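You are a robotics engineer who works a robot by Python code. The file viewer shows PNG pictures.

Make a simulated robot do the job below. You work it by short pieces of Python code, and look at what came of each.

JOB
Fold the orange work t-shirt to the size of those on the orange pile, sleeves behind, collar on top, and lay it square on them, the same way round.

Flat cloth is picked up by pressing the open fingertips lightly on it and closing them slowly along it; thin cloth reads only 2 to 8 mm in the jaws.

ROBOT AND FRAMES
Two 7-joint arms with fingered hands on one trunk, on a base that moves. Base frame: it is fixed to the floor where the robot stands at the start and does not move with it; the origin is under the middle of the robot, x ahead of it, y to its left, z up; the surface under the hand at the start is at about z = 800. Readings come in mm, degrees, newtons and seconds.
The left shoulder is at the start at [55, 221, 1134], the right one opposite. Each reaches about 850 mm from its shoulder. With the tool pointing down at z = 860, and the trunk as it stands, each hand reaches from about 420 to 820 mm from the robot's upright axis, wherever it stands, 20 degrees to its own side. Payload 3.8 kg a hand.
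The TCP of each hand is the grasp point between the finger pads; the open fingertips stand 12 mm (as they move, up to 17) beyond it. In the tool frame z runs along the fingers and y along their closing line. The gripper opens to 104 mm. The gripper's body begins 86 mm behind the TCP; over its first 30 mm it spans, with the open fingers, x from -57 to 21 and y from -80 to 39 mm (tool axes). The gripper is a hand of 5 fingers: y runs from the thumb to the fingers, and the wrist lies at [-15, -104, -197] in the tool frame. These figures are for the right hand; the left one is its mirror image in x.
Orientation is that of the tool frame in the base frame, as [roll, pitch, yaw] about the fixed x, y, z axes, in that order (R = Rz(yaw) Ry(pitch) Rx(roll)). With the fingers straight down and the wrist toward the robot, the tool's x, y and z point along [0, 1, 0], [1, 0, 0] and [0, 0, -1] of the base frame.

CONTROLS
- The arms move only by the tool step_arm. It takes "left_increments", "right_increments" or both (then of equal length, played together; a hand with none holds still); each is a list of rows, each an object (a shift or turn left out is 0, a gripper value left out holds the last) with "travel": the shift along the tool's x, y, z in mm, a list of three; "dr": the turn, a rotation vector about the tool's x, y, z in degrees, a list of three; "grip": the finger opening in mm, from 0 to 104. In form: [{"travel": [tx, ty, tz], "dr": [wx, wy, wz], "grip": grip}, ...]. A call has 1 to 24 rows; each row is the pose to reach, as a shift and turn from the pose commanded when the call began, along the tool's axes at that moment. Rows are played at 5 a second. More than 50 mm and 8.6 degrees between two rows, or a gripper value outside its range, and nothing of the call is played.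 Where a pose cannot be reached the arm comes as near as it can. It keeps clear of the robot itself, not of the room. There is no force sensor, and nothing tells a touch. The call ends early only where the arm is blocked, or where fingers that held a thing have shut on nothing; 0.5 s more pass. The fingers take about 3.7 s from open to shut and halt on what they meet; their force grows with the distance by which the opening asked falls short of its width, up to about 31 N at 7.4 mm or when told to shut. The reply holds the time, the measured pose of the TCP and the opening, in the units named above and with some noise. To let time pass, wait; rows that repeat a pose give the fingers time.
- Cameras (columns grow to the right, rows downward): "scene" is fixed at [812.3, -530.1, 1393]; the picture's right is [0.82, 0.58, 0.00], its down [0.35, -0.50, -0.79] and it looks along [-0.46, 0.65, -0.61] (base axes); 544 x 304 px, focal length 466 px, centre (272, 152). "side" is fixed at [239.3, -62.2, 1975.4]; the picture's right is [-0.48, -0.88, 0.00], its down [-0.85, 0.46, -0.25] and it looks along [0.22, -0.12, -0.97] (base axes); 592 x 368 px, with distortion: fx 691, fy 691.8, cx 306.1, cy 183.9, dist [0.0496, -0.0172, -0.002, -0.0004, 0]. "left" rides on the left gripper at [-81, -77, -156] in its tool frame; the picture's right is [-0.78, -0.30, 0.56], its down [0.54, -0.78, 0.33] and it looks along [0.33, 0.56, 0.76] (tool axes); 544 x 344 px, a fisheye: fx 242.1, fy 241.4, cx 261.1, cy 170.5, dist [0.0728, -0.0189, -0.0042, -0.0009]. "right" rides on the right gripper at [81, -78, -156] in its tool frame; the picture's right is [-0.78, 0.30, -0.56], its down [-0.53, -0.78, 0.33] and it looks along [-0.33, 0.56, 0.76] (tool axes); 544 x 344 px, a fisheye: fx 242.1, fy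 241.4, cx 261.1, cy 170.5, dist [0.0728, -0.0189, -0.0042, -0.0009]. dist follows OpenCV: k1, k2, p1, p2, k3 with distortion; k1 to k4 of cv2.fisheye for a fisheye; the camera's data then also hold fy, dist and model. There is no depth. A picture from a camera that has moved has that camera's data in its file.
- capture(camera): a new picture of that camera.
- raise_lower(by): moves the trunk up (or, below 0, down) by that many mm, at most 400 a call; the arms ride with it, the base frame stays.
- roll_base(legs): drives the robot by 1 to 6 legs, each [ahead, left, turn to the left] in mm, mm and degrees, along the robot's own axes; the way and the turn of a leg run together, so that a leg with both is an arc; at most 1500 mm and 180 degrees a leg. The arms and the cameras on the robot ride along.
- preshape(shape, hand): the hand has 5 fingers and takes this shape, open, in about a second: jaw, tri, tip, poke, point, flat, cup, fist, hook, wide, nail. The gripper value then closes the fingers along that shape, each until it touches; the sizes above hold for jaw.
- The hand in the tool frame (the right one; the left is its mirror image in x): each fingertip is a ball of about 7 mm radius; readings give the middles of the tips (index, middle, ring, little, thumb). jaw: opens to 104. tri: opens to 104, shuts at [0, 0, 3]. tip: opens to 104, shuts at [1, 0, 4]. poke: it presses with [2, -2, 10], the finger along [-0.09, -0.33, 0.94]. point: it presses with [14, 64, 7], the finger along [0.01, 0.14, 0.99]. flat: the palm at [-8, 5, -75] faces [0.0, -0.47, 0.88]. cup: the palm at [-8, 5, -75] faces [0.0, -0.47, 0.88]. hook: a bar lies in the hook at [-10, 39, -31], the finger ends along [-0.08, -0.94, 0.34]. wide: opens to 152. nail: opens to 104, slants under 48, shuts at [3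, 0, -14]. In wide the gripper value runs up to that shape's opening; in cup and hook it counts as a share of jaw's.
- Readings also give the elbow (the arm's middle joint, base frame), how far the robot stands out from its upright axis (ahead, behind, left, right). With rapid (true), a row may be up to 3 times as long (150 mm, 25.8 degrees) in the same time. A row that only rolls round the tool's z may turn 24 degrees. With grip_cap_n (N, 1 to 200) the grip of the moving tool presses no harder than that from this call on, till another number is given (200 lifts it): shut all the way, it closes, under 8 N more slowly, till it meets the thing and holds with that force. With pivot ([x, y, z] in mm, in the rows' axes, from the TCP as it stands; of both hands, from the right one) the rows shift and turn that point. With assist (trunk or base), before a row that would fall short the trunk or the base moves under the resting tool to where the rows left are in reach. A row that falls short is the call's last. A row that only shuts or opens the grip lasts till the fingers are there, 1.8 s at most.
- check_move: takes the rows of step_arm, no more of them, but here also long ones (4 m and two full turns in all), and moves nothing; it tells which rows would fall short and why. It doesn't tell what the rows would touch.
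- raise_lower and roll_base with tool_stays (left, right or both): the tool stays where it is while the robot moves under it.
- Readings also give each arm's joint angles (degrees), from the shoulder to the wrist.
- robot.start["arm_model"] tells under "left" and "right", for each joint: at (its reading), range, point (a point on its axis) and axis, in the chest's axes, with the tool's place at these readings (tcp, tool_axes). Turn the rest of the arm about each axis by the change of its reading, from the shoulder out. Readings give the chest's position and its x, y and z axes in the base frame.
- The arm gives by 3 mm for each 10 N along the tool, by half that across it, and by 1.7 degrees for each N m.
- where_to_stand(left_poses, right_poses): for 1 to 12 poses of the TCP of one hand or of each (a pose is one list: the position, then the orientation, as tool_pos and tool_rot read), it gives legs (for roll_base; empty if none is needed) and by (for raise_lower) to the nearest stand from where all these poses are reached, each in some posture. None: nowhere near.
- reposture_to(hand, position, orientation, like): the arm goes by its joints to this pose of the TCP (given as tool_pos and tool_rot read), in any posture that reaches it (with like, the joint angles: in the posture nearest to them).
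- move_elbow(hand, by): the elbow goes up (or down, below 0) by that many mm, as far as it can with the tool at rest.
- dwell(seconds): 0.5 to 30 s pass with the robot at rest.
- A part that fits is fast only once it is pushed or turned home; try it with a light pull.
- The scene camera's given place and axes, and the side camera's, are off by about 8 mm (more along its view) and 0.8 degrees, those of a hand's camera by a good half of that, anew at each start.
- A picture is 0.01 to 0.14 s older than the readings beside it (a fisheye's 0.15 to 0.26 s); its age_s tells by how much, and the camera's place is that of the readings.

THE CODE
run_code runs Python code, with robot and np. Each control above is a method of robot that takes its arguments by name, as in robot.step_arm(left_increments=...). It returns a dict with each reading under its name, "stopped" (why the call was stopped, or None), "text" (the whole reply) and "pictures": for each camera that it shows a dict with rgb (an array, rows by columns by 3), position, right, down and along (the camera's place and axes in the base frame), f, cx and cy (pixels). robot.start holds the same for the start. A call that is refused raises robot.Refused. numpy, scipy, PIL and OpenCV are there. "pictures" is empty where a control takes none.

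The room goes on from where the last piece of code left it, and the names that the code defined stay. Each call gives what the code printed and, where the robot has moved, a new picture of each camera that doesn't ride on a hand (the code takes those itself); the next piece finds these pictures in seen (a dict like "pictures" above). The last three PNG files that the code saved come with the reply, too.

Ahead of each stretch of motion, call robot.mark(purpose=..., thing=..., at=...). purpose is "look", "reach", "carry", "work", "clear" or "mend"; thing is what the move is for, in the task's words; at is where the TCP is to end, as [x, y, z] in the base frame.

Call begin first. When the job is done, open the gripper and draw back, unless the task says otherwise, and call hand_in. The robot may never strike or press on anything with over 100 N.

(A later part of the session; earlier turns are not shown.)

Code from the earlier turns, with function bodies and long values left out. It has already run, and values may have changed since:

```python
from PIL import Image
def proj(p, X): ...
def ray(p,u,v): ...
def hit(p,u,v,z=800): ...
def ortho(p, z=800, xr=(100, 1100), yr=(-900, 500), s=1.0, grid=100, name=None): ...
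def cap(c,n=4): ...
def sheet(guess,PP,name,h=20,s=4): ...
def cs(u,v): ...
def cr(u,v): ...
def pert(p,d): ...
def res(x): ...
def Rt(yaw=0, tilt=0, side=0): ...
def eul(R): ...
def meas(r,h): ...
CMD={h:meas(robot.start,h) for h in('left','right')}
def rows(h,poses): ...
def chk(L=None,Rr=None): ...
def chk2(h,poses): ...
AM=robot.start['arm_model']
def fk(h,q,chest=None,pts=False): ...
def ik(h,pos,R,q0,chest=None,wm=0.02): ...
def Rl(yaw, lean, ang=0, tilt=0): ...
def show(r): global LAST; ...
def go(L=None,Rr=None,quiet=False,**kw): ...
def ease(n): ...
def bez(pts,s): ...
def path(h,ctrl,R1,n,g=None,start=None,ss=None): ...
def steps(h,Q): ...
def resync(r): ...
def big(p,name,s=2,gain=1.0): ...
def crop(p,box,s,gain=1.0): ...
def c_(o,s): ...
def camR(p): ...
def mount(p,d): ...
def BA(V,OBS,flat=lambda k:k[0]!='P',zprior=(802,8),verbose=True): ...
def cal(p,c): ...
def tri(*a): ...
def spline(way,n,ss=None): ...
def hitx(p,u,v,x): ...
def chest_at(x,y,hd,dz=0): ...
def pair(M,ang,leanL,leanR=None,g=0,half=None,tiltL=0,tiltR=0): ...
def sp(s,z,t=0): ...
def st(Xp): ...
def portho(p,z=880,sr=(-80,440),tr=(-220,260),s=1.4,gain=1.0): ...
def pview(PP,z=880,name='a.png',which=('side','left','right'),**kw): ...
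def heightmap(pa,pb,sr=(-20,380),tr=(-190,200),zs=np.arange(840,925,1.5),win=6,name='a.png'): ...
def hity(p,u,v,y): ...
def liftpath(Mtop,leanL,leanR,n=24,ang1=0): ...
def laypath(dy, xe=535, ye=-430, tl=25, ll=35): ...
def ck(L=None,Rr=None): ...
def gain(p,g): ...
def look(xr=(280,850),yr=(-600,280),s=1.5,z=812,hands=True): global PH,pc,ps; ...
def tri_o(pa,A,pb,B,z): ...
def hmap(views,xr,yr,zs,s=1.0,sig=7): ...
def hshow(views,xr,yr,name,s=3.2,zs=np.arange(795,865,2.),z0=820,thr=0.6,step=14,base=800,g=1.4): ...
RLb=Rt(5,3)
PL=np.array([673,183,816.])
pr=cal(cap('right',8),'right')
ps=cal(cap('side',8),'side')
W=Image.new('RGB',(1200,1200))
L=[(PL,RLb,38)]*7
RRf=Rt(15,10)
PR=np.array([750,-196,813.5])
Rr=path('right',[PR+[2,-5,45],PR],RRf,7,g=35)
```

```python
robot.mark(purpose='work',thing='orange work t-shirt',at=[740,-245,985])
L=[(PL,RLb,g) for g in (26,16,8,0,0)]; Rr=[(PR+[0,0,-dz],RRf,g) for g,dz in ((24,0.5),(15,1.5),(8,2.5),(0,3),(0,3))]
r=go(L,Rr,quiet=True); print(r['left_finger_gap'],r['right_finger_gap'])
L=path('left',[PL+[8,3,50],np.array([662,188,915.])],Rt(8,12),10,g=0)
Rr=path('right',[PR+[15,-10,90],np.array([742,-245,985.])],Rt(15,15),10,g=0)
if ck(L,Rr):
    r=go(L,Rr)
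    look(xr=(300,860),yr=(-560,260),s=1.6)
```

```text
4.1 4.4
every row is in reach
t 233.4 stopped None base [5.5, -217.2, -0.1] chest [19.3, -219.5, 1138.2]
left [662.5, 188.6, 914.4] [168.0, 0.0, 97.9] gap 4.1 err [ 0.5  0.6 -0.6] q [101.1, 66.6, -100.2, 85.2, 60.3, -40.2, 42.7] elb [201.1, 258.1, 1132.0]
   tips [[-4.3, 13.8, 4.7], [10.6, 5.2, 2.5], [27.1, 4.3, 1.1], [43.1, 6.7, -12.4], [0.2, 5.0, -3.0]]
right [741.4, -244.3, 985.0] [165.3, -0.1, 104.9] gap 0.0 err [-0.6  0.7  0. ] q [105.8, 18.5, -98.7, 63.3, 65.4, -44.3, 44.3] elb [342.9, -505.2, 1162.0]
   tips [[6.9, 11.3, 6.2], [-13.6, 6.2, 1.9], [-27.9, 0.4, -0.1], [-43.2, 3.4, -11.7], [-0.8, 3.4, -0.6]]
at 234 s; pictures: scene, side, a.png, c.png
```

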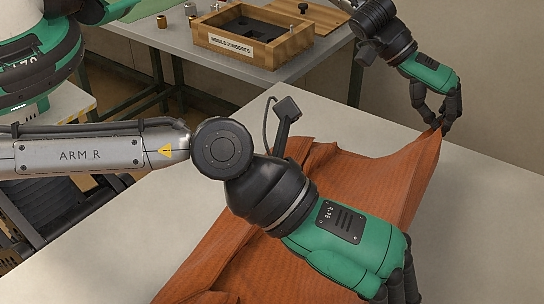

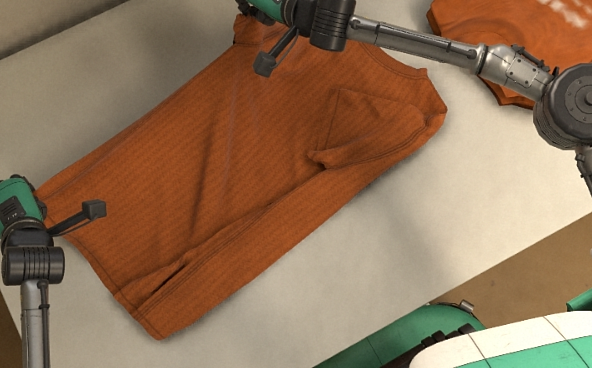

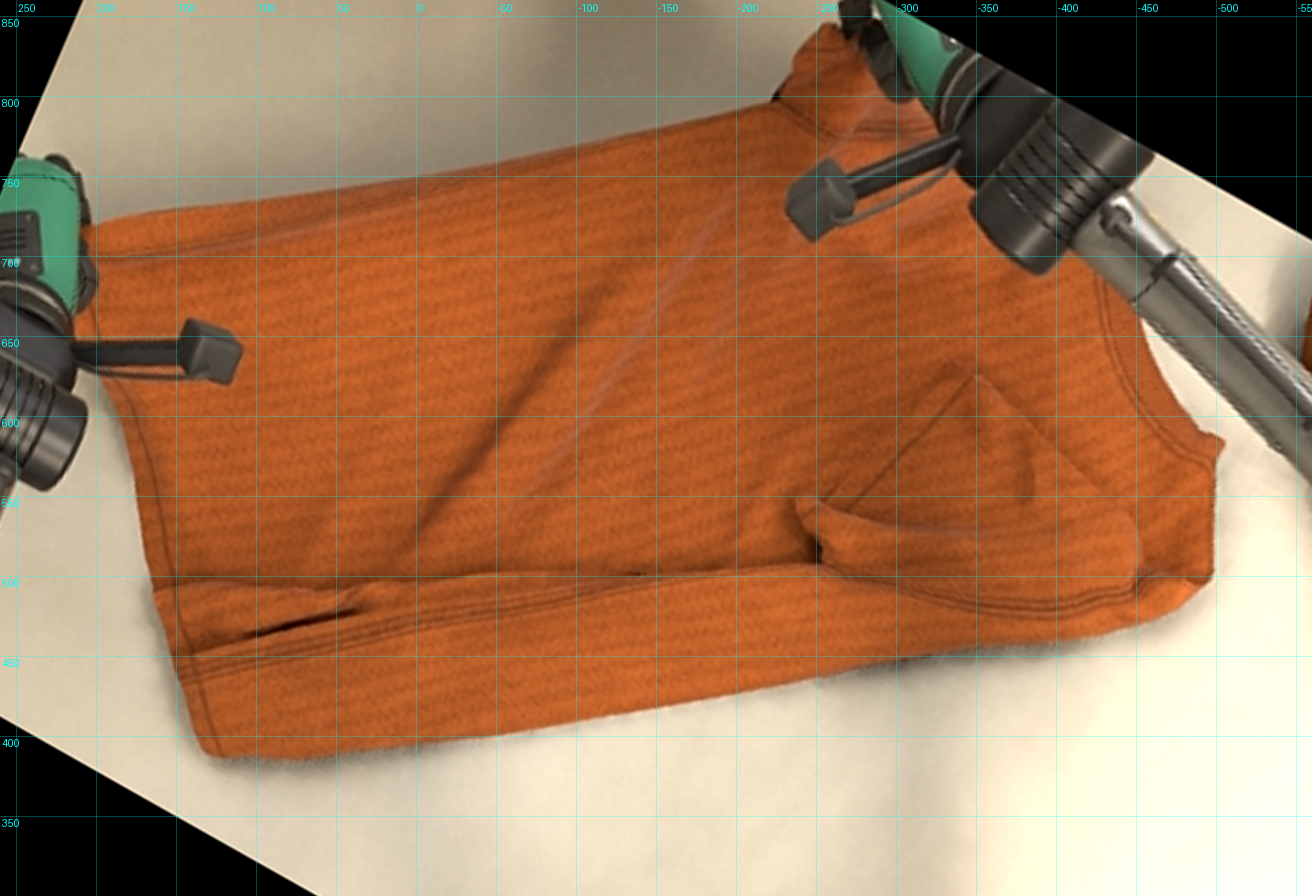

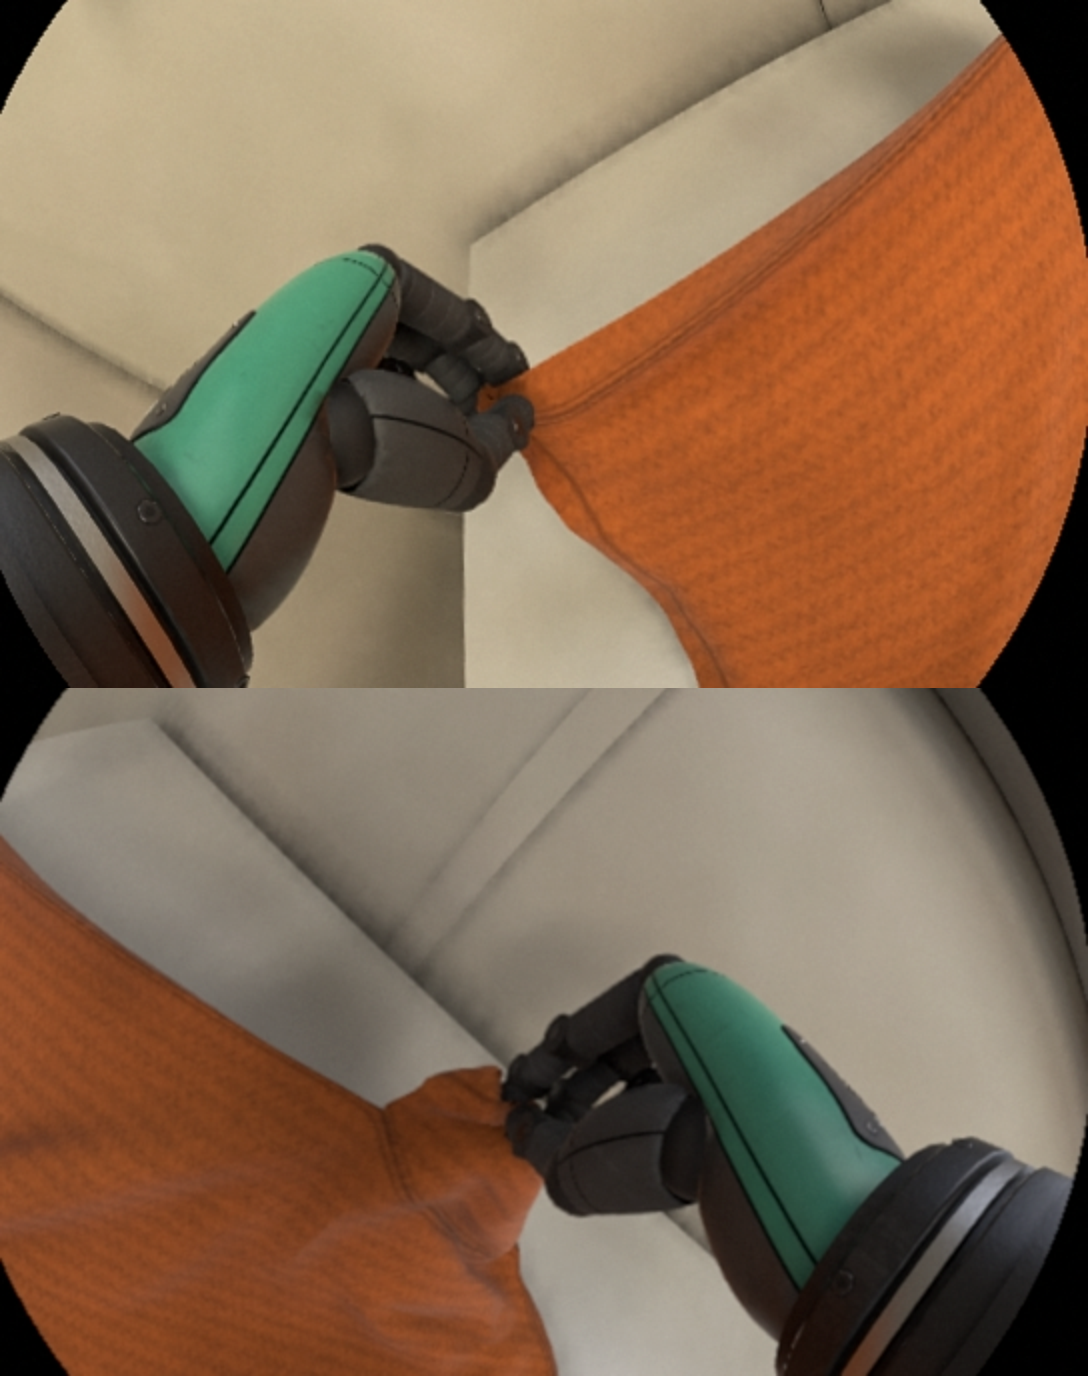

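```python
pc=cal(cap('scene',6),'scene'); crop(pc,(230,90,480,304),5,1.3).save('b.png')
pr=cal(cap('right',6),'right'); crop(pr,(0,100,330,344),4,1.7).save('a.png')
print(tri((pr,(192,211)),(ps,proj(ps,np.array([798,-224,812.])))))
```

```text
(array([ 738. , -206.4,  936.4]), [array([0.4, 0.1]), array([-0.1,  0.1])])
at 234 s; pictures: b.png, a.png
```

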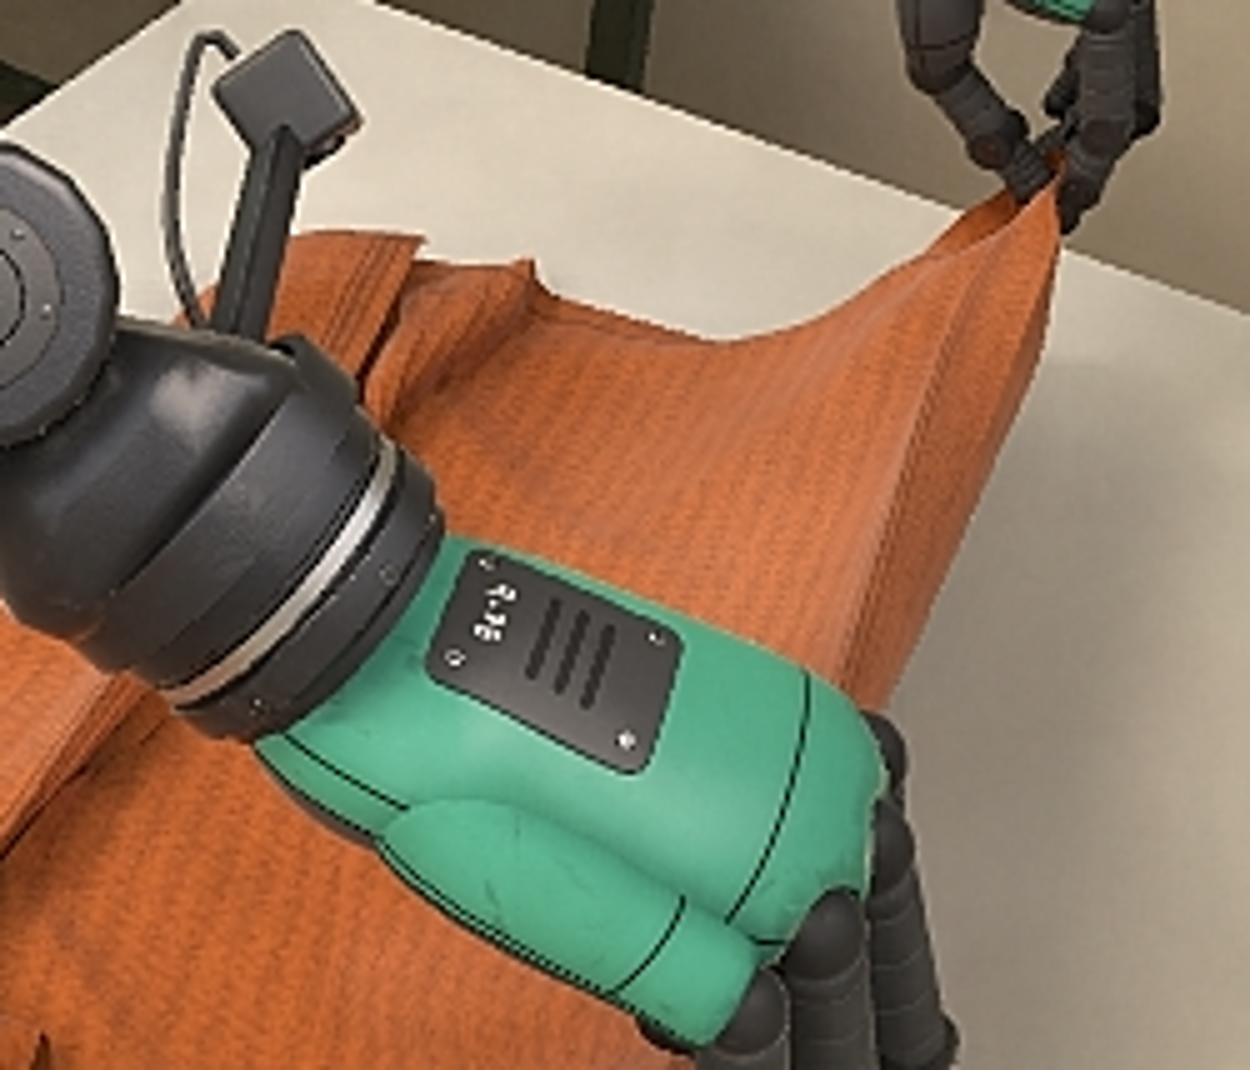

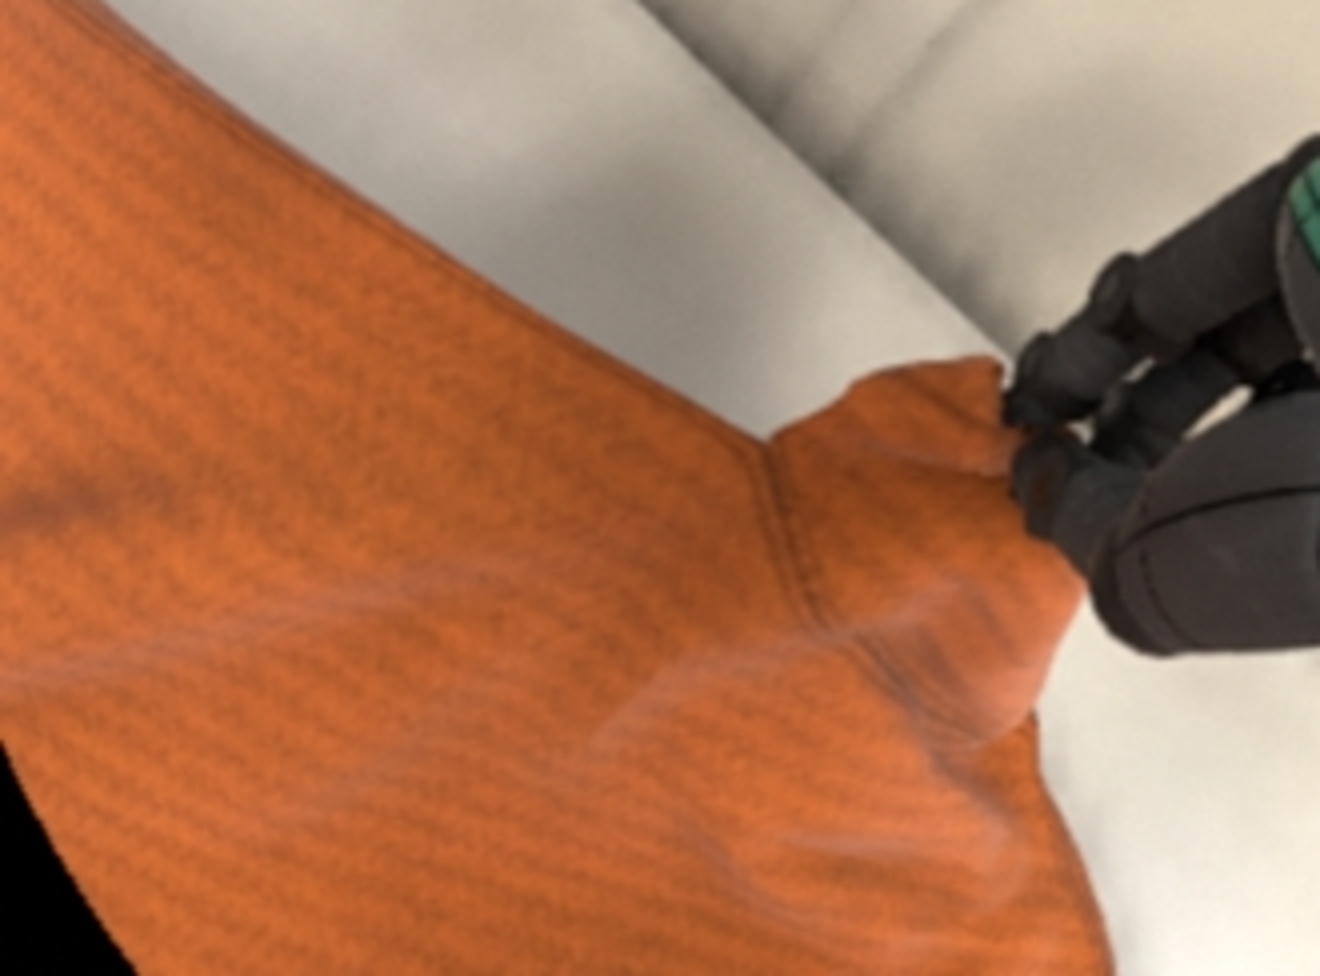

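```python
L=path('left',[np.array([620,184,925.]),np.array([592,178,865.])],Rt(10,22),10,g=0)
Rr=path('right',[np.array([650,-262,1000.]),np.array([592,-272,890.])],Rt(12,24),10,g=0)
if ck(L,Rr):
    robot.mark(purpose='work',thing='orange work t-shirt',at=[592,-272,890])
    r=go(L,Rr)
    look(xr=(300,860),yr=(-560,260),s=1.6)
    big(pc,'b.png',2.2,1.2)
```

```text
every row is in reach
t 236.5 stopped None base [5.6, -217.2, -0.1] chest [19.1, -219.7, 1139.0]
left [592.5, 177.5, 863.9] [157.9, 0.1, 99.9] gap 4.1 err [ 0.5 -0.5 -1.1] q [89.4, 80.3, -100.3, 107.2, 19.9, -36.6, 79.0] elb [134.1, 284.2, 1114.9]
   tips [[-4.3, 13.8, 4.7], [10.6, 5.2, 2.5], [27.1, 4.3, 1.1], [43.1, 6.7, -12.4], [-0.7, 5.0, -3.3]]
right [591.6, -271.7, 890.5] [155.9, 0.2, 102.1] gap 0.0 err [-0.4  0.3  0.5] q [96.3, 41.8, -104.7, 112.0, 17.1, -56.6, 88.6] elb [295.0, -614.2, 1114.1]
   tips [[7.1, 11.9, 6.2], [-13.6, 6.2, 1.9], [-27.9, 0.4, -0.1], [-43.5, 2.1, -11.6], [-0.8, 3.4, -0.6]]
at 237 s; pictures: scene, side, a.png, c.png, b.png
```

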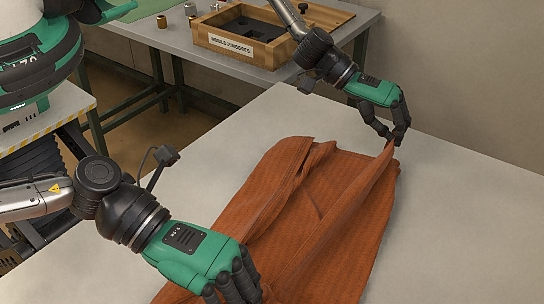

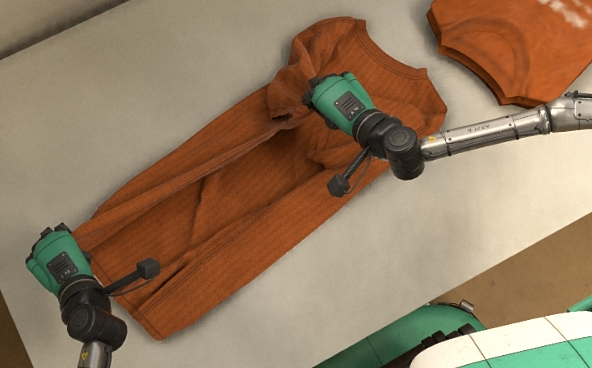

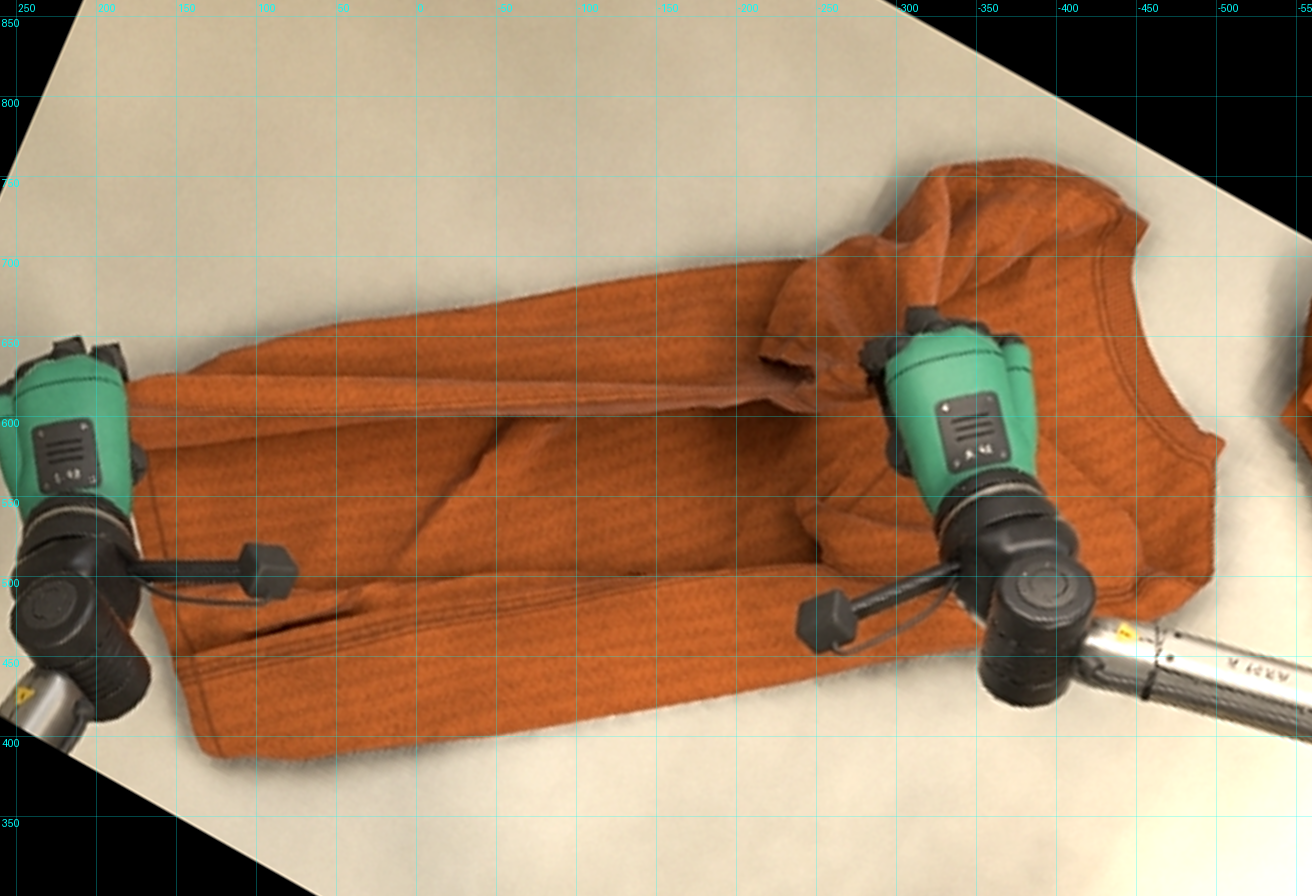

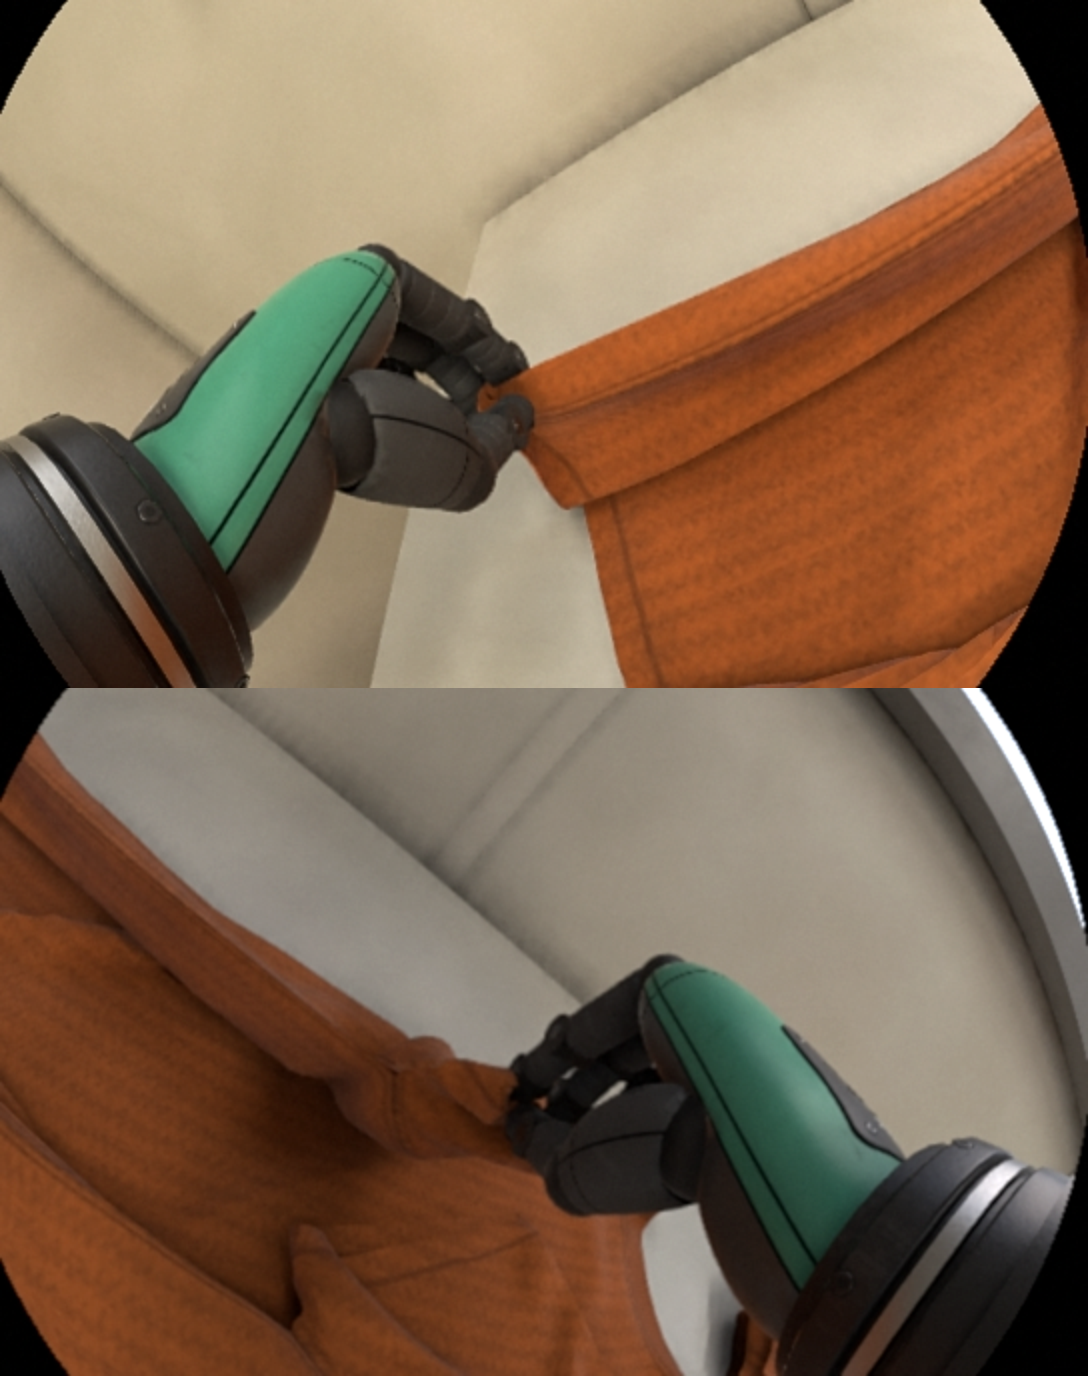

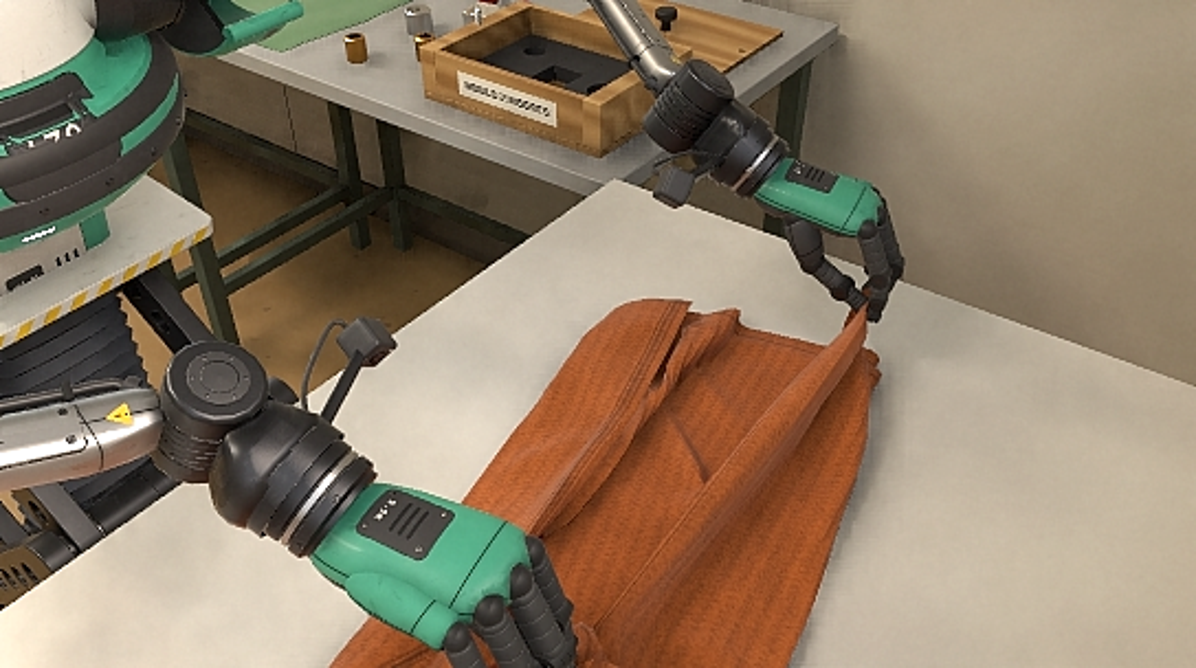

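```python
RL2=Rt(10,28); RR2=Rt(12,30)
L=path('left',[np.array([582,176,850.]),np.array([577,176,829.])],RL2,5,g=0)
Rr=path('right',[np.array([572,-276,870.]),np.array([560,-278,836.])],RR2,5,g=0)
robot.mark(purpose='work',thing='orange work t-shirt',at=[560,-278,836])
if ck(L,Rr):
    r=go(L,Rr,quiet=True)
    pL=CMD['left'][0]; pR=CMD['right'][0]
    L=[(pL+[-2,0,2],RL2,14),(pL+[-6,0,6],RL2,28),(pL+[-14,0,16],RL2,40)]
    Rr=[(pR+[-2,0,2],RR2,14),(pR+[-6,0,6],RR2,28),(pR+[-14,0,16],RR2,40)]
    L+=path('left',[pL+[-50,10,90],np.array([520,230,980.])],Rt(-10,5),14,g=45,start=L[-1][:2])
    Rr+=path('right',[pR+[-50,-10,110],np.array([540,-420,1010.]),np.array([560,-500,1000.])],Rt(10,5),14,g=45,start=Rr[-1][:2])
    if ck(L,Rr):
        robot.mark(purpose='clear',thing='orange work t-shirt',at=[560,-500,1000])
        r=go(L,Rr)
        if r['stopped']: resync(r)
        look(xr=(300,860),yr=(-560,260),s=1.6)
```

```text
every row is in reach
every row is in reach
t 242.3 stopped None base [5.6, -217.2, -0.1] chest [19.1, -219.6, 1138.6]
left [520.1, 229.9, 979.2] [174.8, 0.0, 80.1] gap 43.7 err [ 0.1 -0.1 -0.8] q [94.7, 92.3, -80.3, 102.5, 91.0, -53.0, 0.5] elb [76.1, 294.1, 1136.0]
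   tips [[-5.7, 29.8, 3.6], [11.4, 30.5, 4.7], [28.2, 30.2, 0.8], [43.6, 31.5, -11.3], [-0.3, -30.4, 2.8]]
right [560.1, -499.9, 1000.0] [175.0, -0.1, 100.1] gap 45.9 err [0.1 0.1 0. ] q [114.2, 73.6, -97.9, 111.2, 75.1, -57.8, 32.9] elb [167.1, -712.9, 1158.2]
   tips [[6.1, 29.9, 3.9], [-11.6, 30.0, 4.0], [-28.6, 30.7, -0.1], [-42.8, 31.2, -12.2], [0.8, -31.2, 3.2]]
at 242 s; pictures: scene, side, a.png, c.png
```

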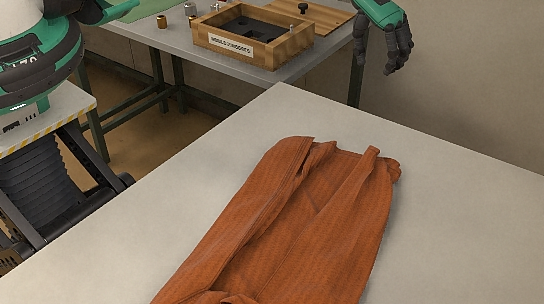

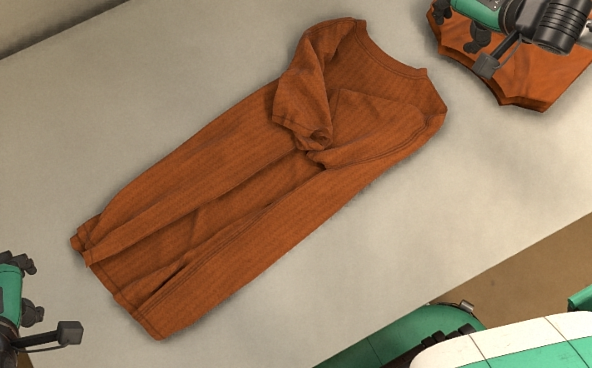

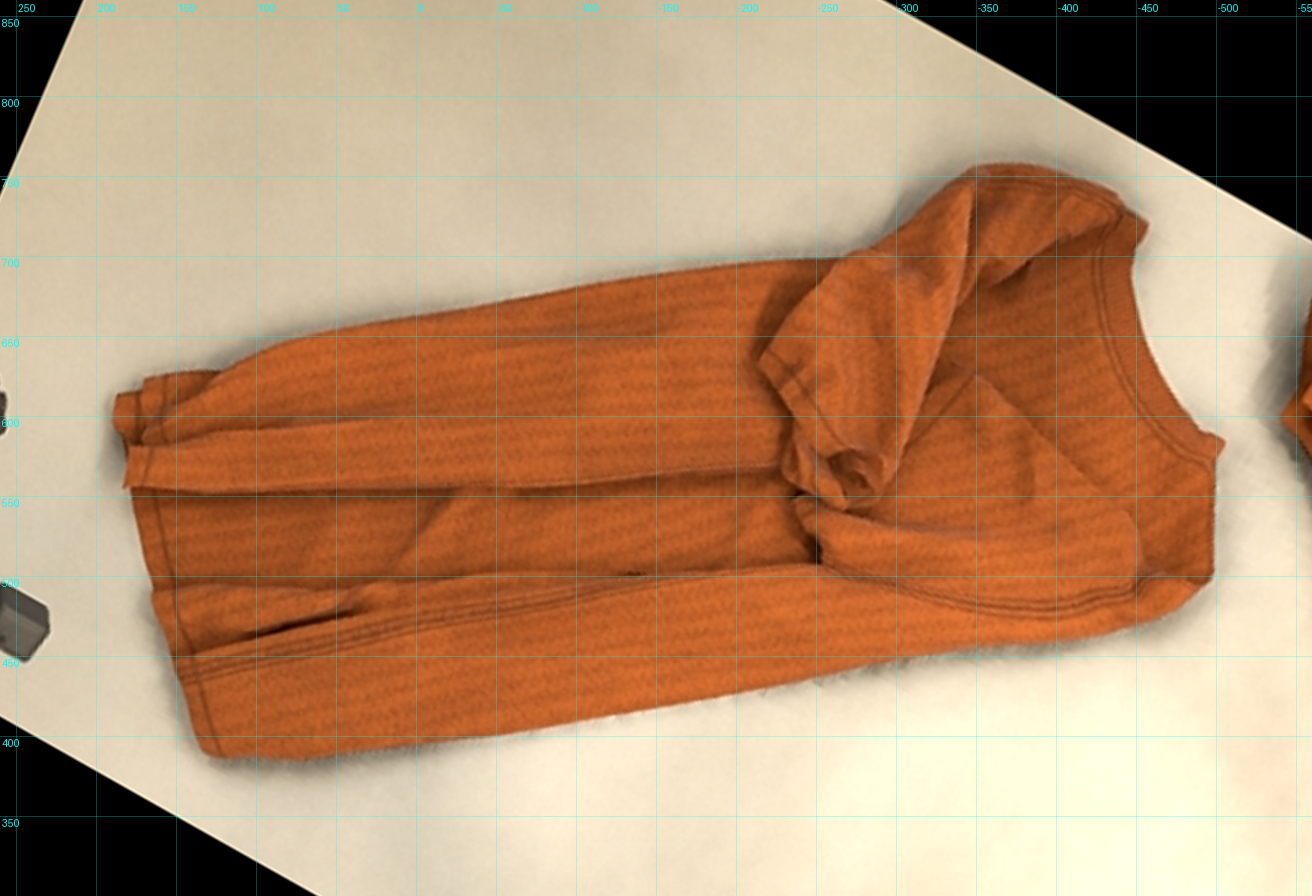

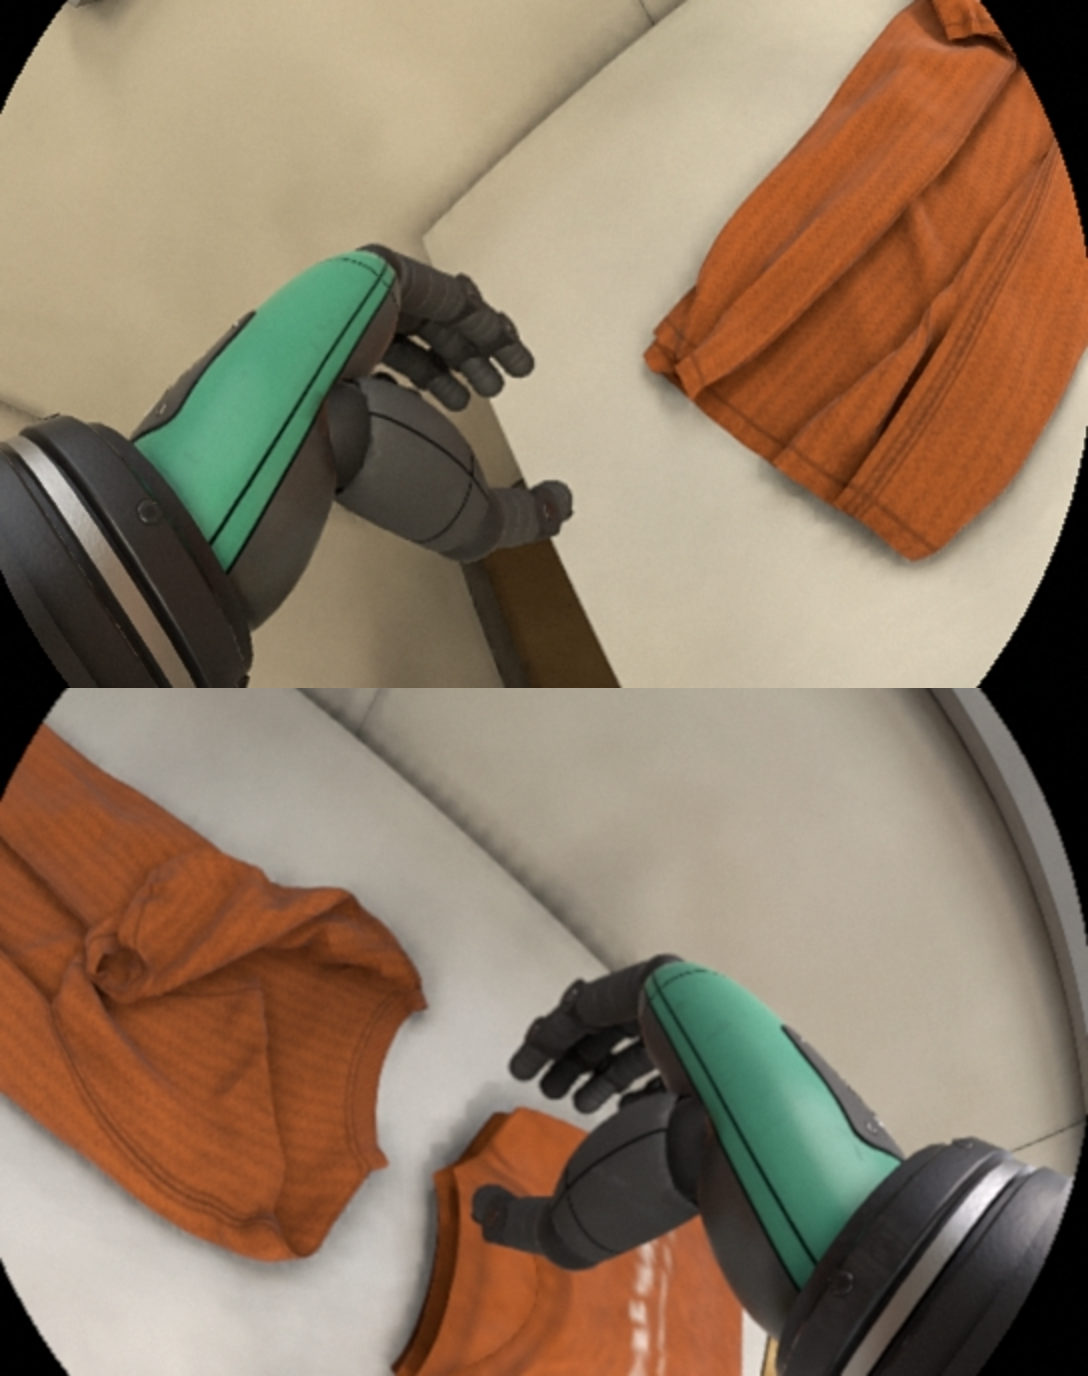

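```python
ps=cal(cap('side',10),'side'); pr=cal(cap('right',8),'right'); pl=cal(cap('left',8),'left'); pc=cal(cap('scene',8),'scene')
SAV=dict(ps=ps,pr=pr,pl=pl,pc=pc)
hshow([ps,pr],(420,790),(-530,-190),'a.png',s=3.4,step=12);
ortho(gain(pr,1.6),z=820,xr=(420,790),yr=(-530,-190),s=3.4,grid=50,name='b.png')
hshow([ps,pl,pc],(360,730),(-230,210),'c.png',s=2.8,step=16,thr=0.45);
```

```text
at 242 s; pictures: a.png, b.png, c.png
```

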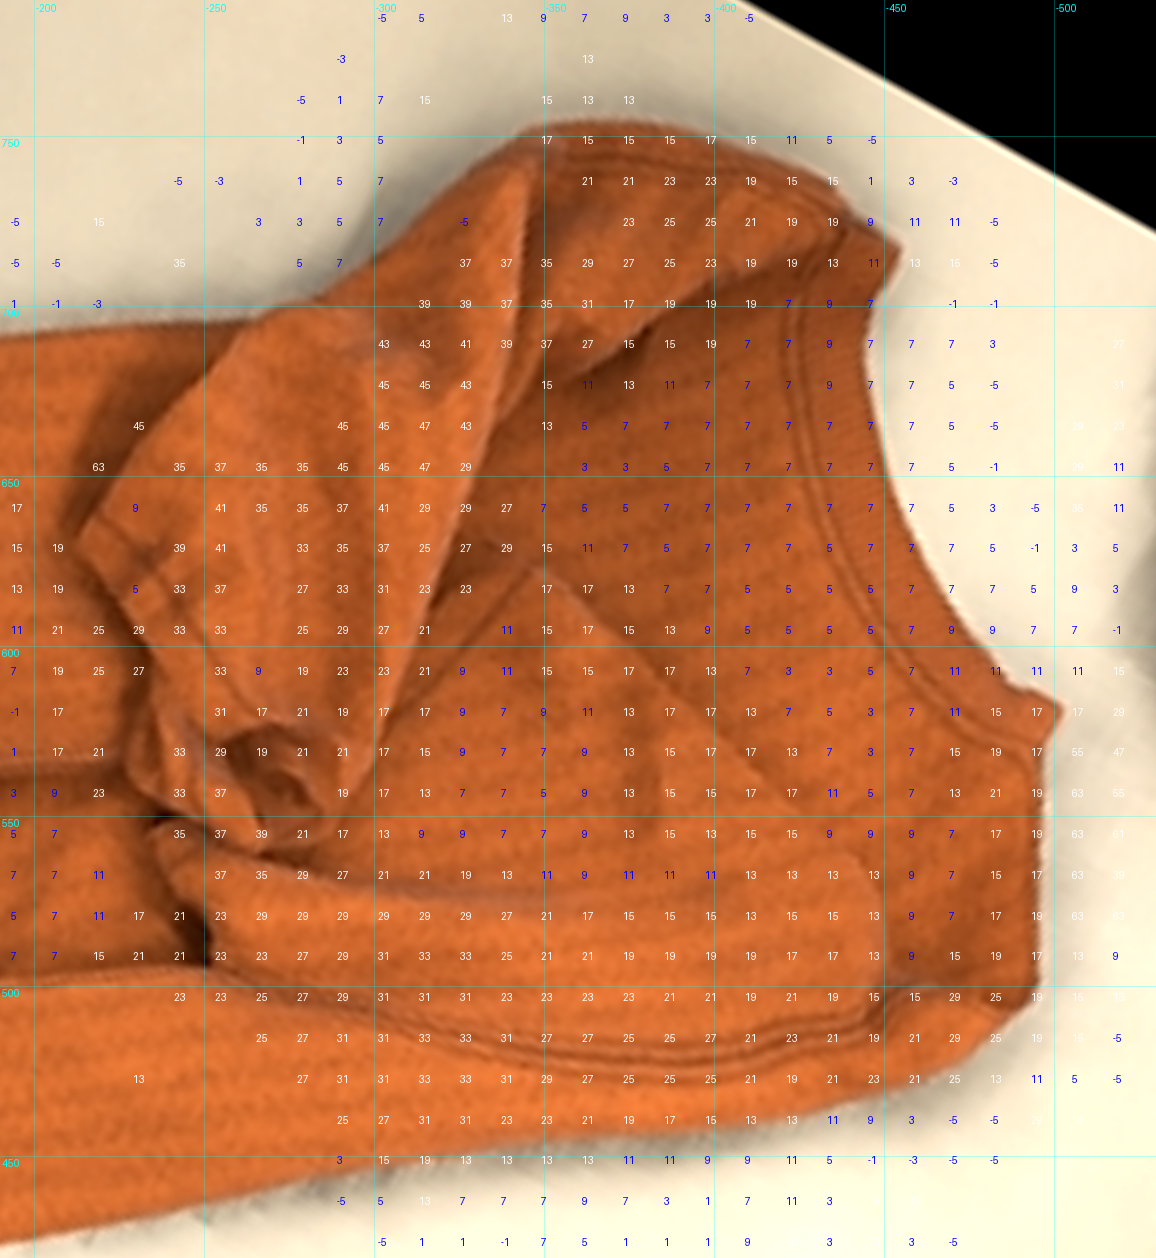

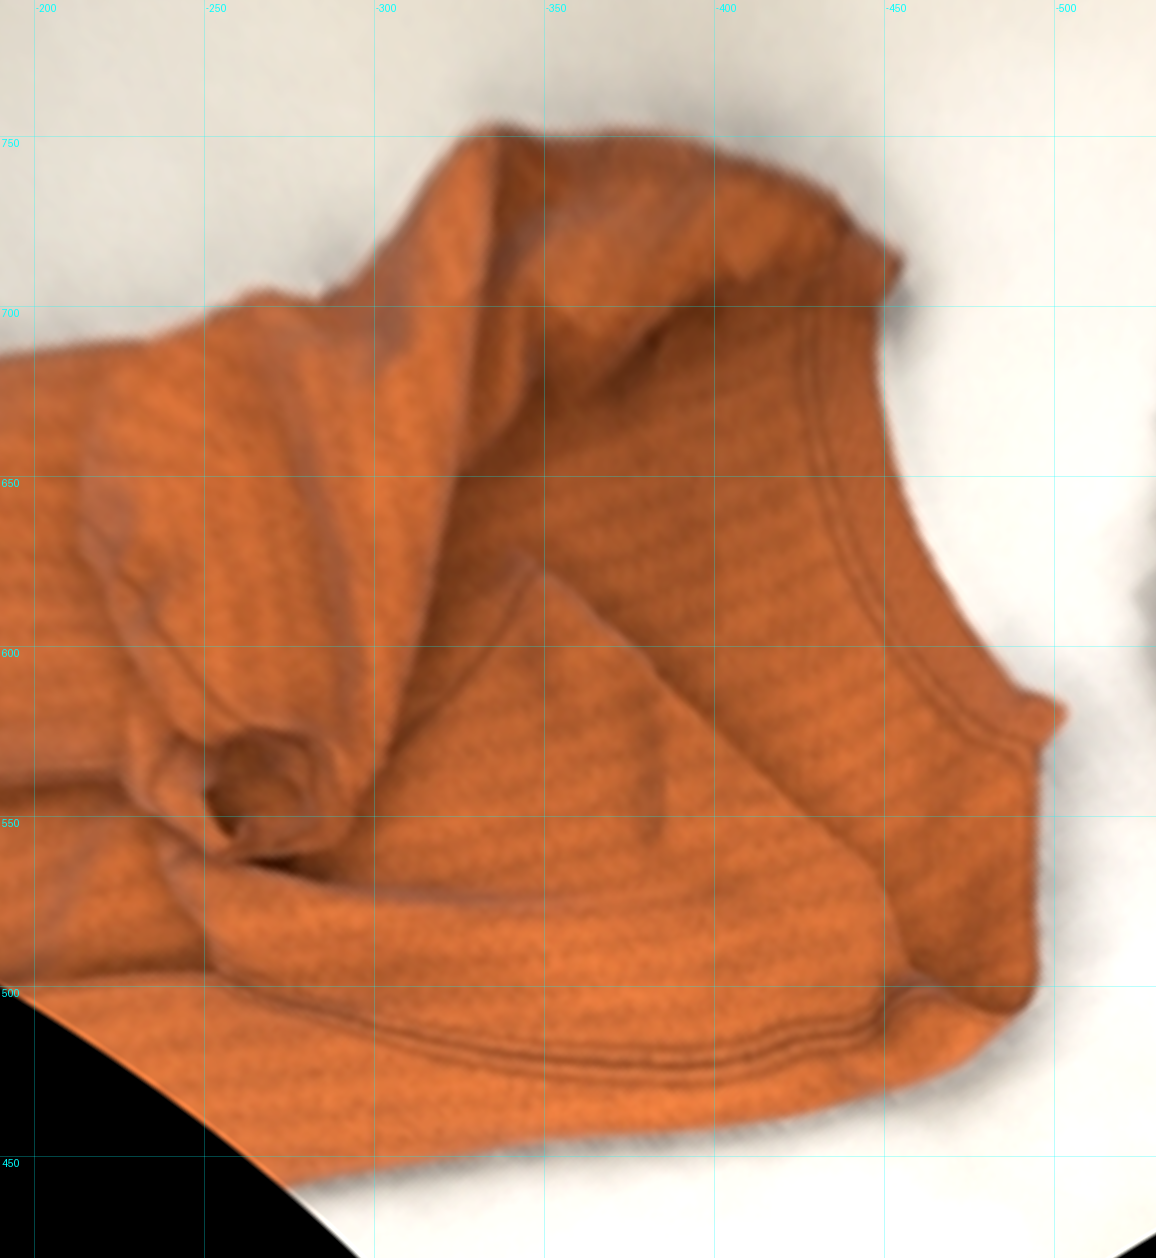

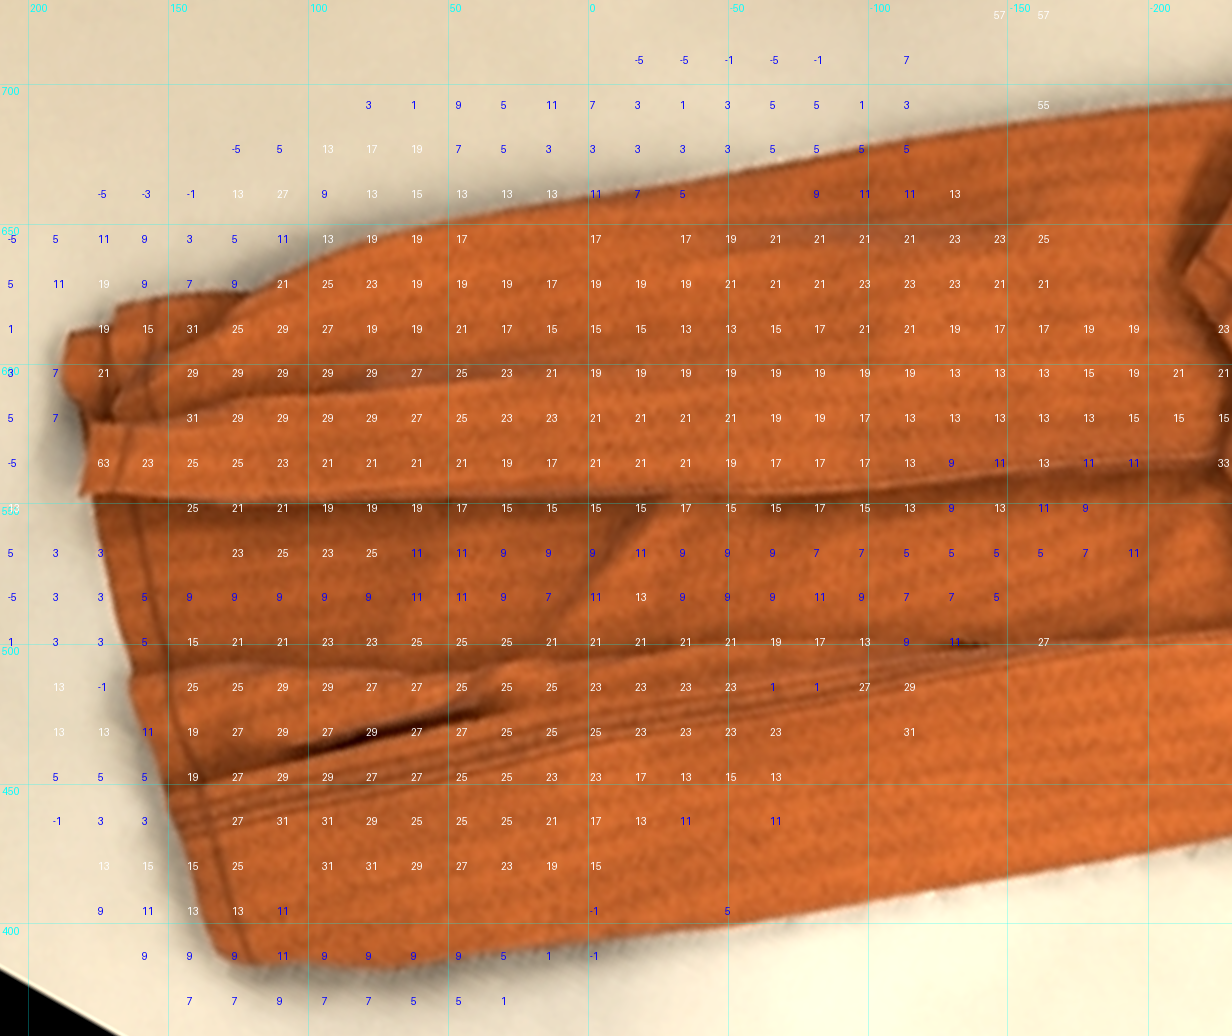

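```python
print(AM['left']['range'],AM['right']['range'])
qL0=np.array([86,10,-90,60,75,-38,-36.]); qR0=np.array([100,50,-95,110,100,-45,-40.])
def tst(base,poses):
    ch=chest_at(*base); out=[]
    for h,p,R in poses:
        q,e,er=ik(h,np.array(p,float),R,qL0 if h=='left' else qR0,ch); out.append('%s e%.0f/%.0f q%s'%(h[0],e,er,q.round(0).astype(int).tolist()))
    print(base,*out,sep='\n    ')
for b in [(-9,-420,-10),(-9,-480,-10),(-15,-420,-18),(0,-450,0)]:
    tst(b,[('left',(736,-405,815),Rl(-90,12,17)),('left',(736,-405,815),Rl(-90,22,17)),('right',(534,-462,812),Rl(90,5,17)),('left',(632,-228,833),Rl(-90,5,10)),('left',(590,-500,900),Rl(-90,15,10))])
for b in [(-60,-40,0),(-60,-80,8),(-40,-100,10),(-80,-30,5)]:
    tst(b,[('left',(590,221,850),Rl(-90,10,11,40)),('right',(384,181,847),Rl(90,10,11,-40))])
```

```text
[[-66.0, 170.0], [-23.0, 147.0], [-147.0, 147.0], [2.0, 144.0], [-164.0, 164.0], [-115.0, 115.0], [-172.0, 172.0]] [[-66.0, 170.0], [-23.0, 147.0], [-147.0, 147.0], [2.0, 144.0], [-164.0, 164.0], [-115.0, 115.0], [-172.0, 172.0]]
(-9, -420, -10)
    l e0/0 q[83, 13, -69, 25, 95, -54, -67]
    l e0/0 q[81, 24, -78, 48, 88, -42, -54]
    r e0/0 q[82, 11, -83, 56, 110, -71, -82]
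    l e0/0 q[74, 54, -68, 69, 108, -64, -68]
    l e0/0 q[89, 33, -83, 86, 80, -51, -22]
(-9, -480, -10)
    l e0/0 q[81, 22, -68, 33, 97, -55, -69]
    l e0/0 q[79, 32, -75, 53, 91, -43, -59]
    r e0/0 q[83, 2, -84, 50, 109, -69, -80]
    l e0/0 q[72, 57, -65, 64, 111, -68, -76]
    l e0/0 q[88, 43, -82, 92, 84, -51, -27]
(-15, -420, -18)
    l e0/0 q[79, 33, -72, 46, 95, -51, -56]
    l e0/0 q[80, 39, -80, 60, 87, -40, -47]
    r e0/0 q[84, -9, -83, 32, 111, -76, -93]
    l e0/0 q[71, 68, -69, 76, 113, -60, -68]
    l e0/0 q[89, 46, -83, 94, 79, -51, -18]
(0, -450, 0)
    l e14/2 q[86, -2, -74, 11, 103, -54, -77]
    l e0/0 q[82, 6, -73, 29, 92, -45, -69]
    r e0/0 q[82, 27, -85, 73, 109, -63, -72]
    l e0/0 q[78, 38, -68, 56, 105, -70, -74]
    l e0/0 q[89, 22, -83, 80, 84, -52, -29]
(-60, -40, 0)
    l e10/2 q[74, 26, -33, 11, 117, -92, -116]
    r e23/4 q[88, -21, -90, 58, 69, -83, -21]
(-60, -80, 8)
    l e35/5 q[76, 20, -37, 11, 118, -90, -116]
    r e19/3 q[89, -21, -90, 51, 70, -83, -20]
(-40, -100, 10)
    l e34/5 q[76, 20, -37, 11, 117, -92, -116]
    r e21/3 q[89, -21, -90, 53, 70, -84, -16]
(-80, -30, 5)
    l e28/4 q[76, 19, -39, 11, 120, -86, -115]
    r e3/0 q[89, -21, -90, 49, 71, -84, -25]
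at 242 s; pictures: none, as the robot has not moved
```

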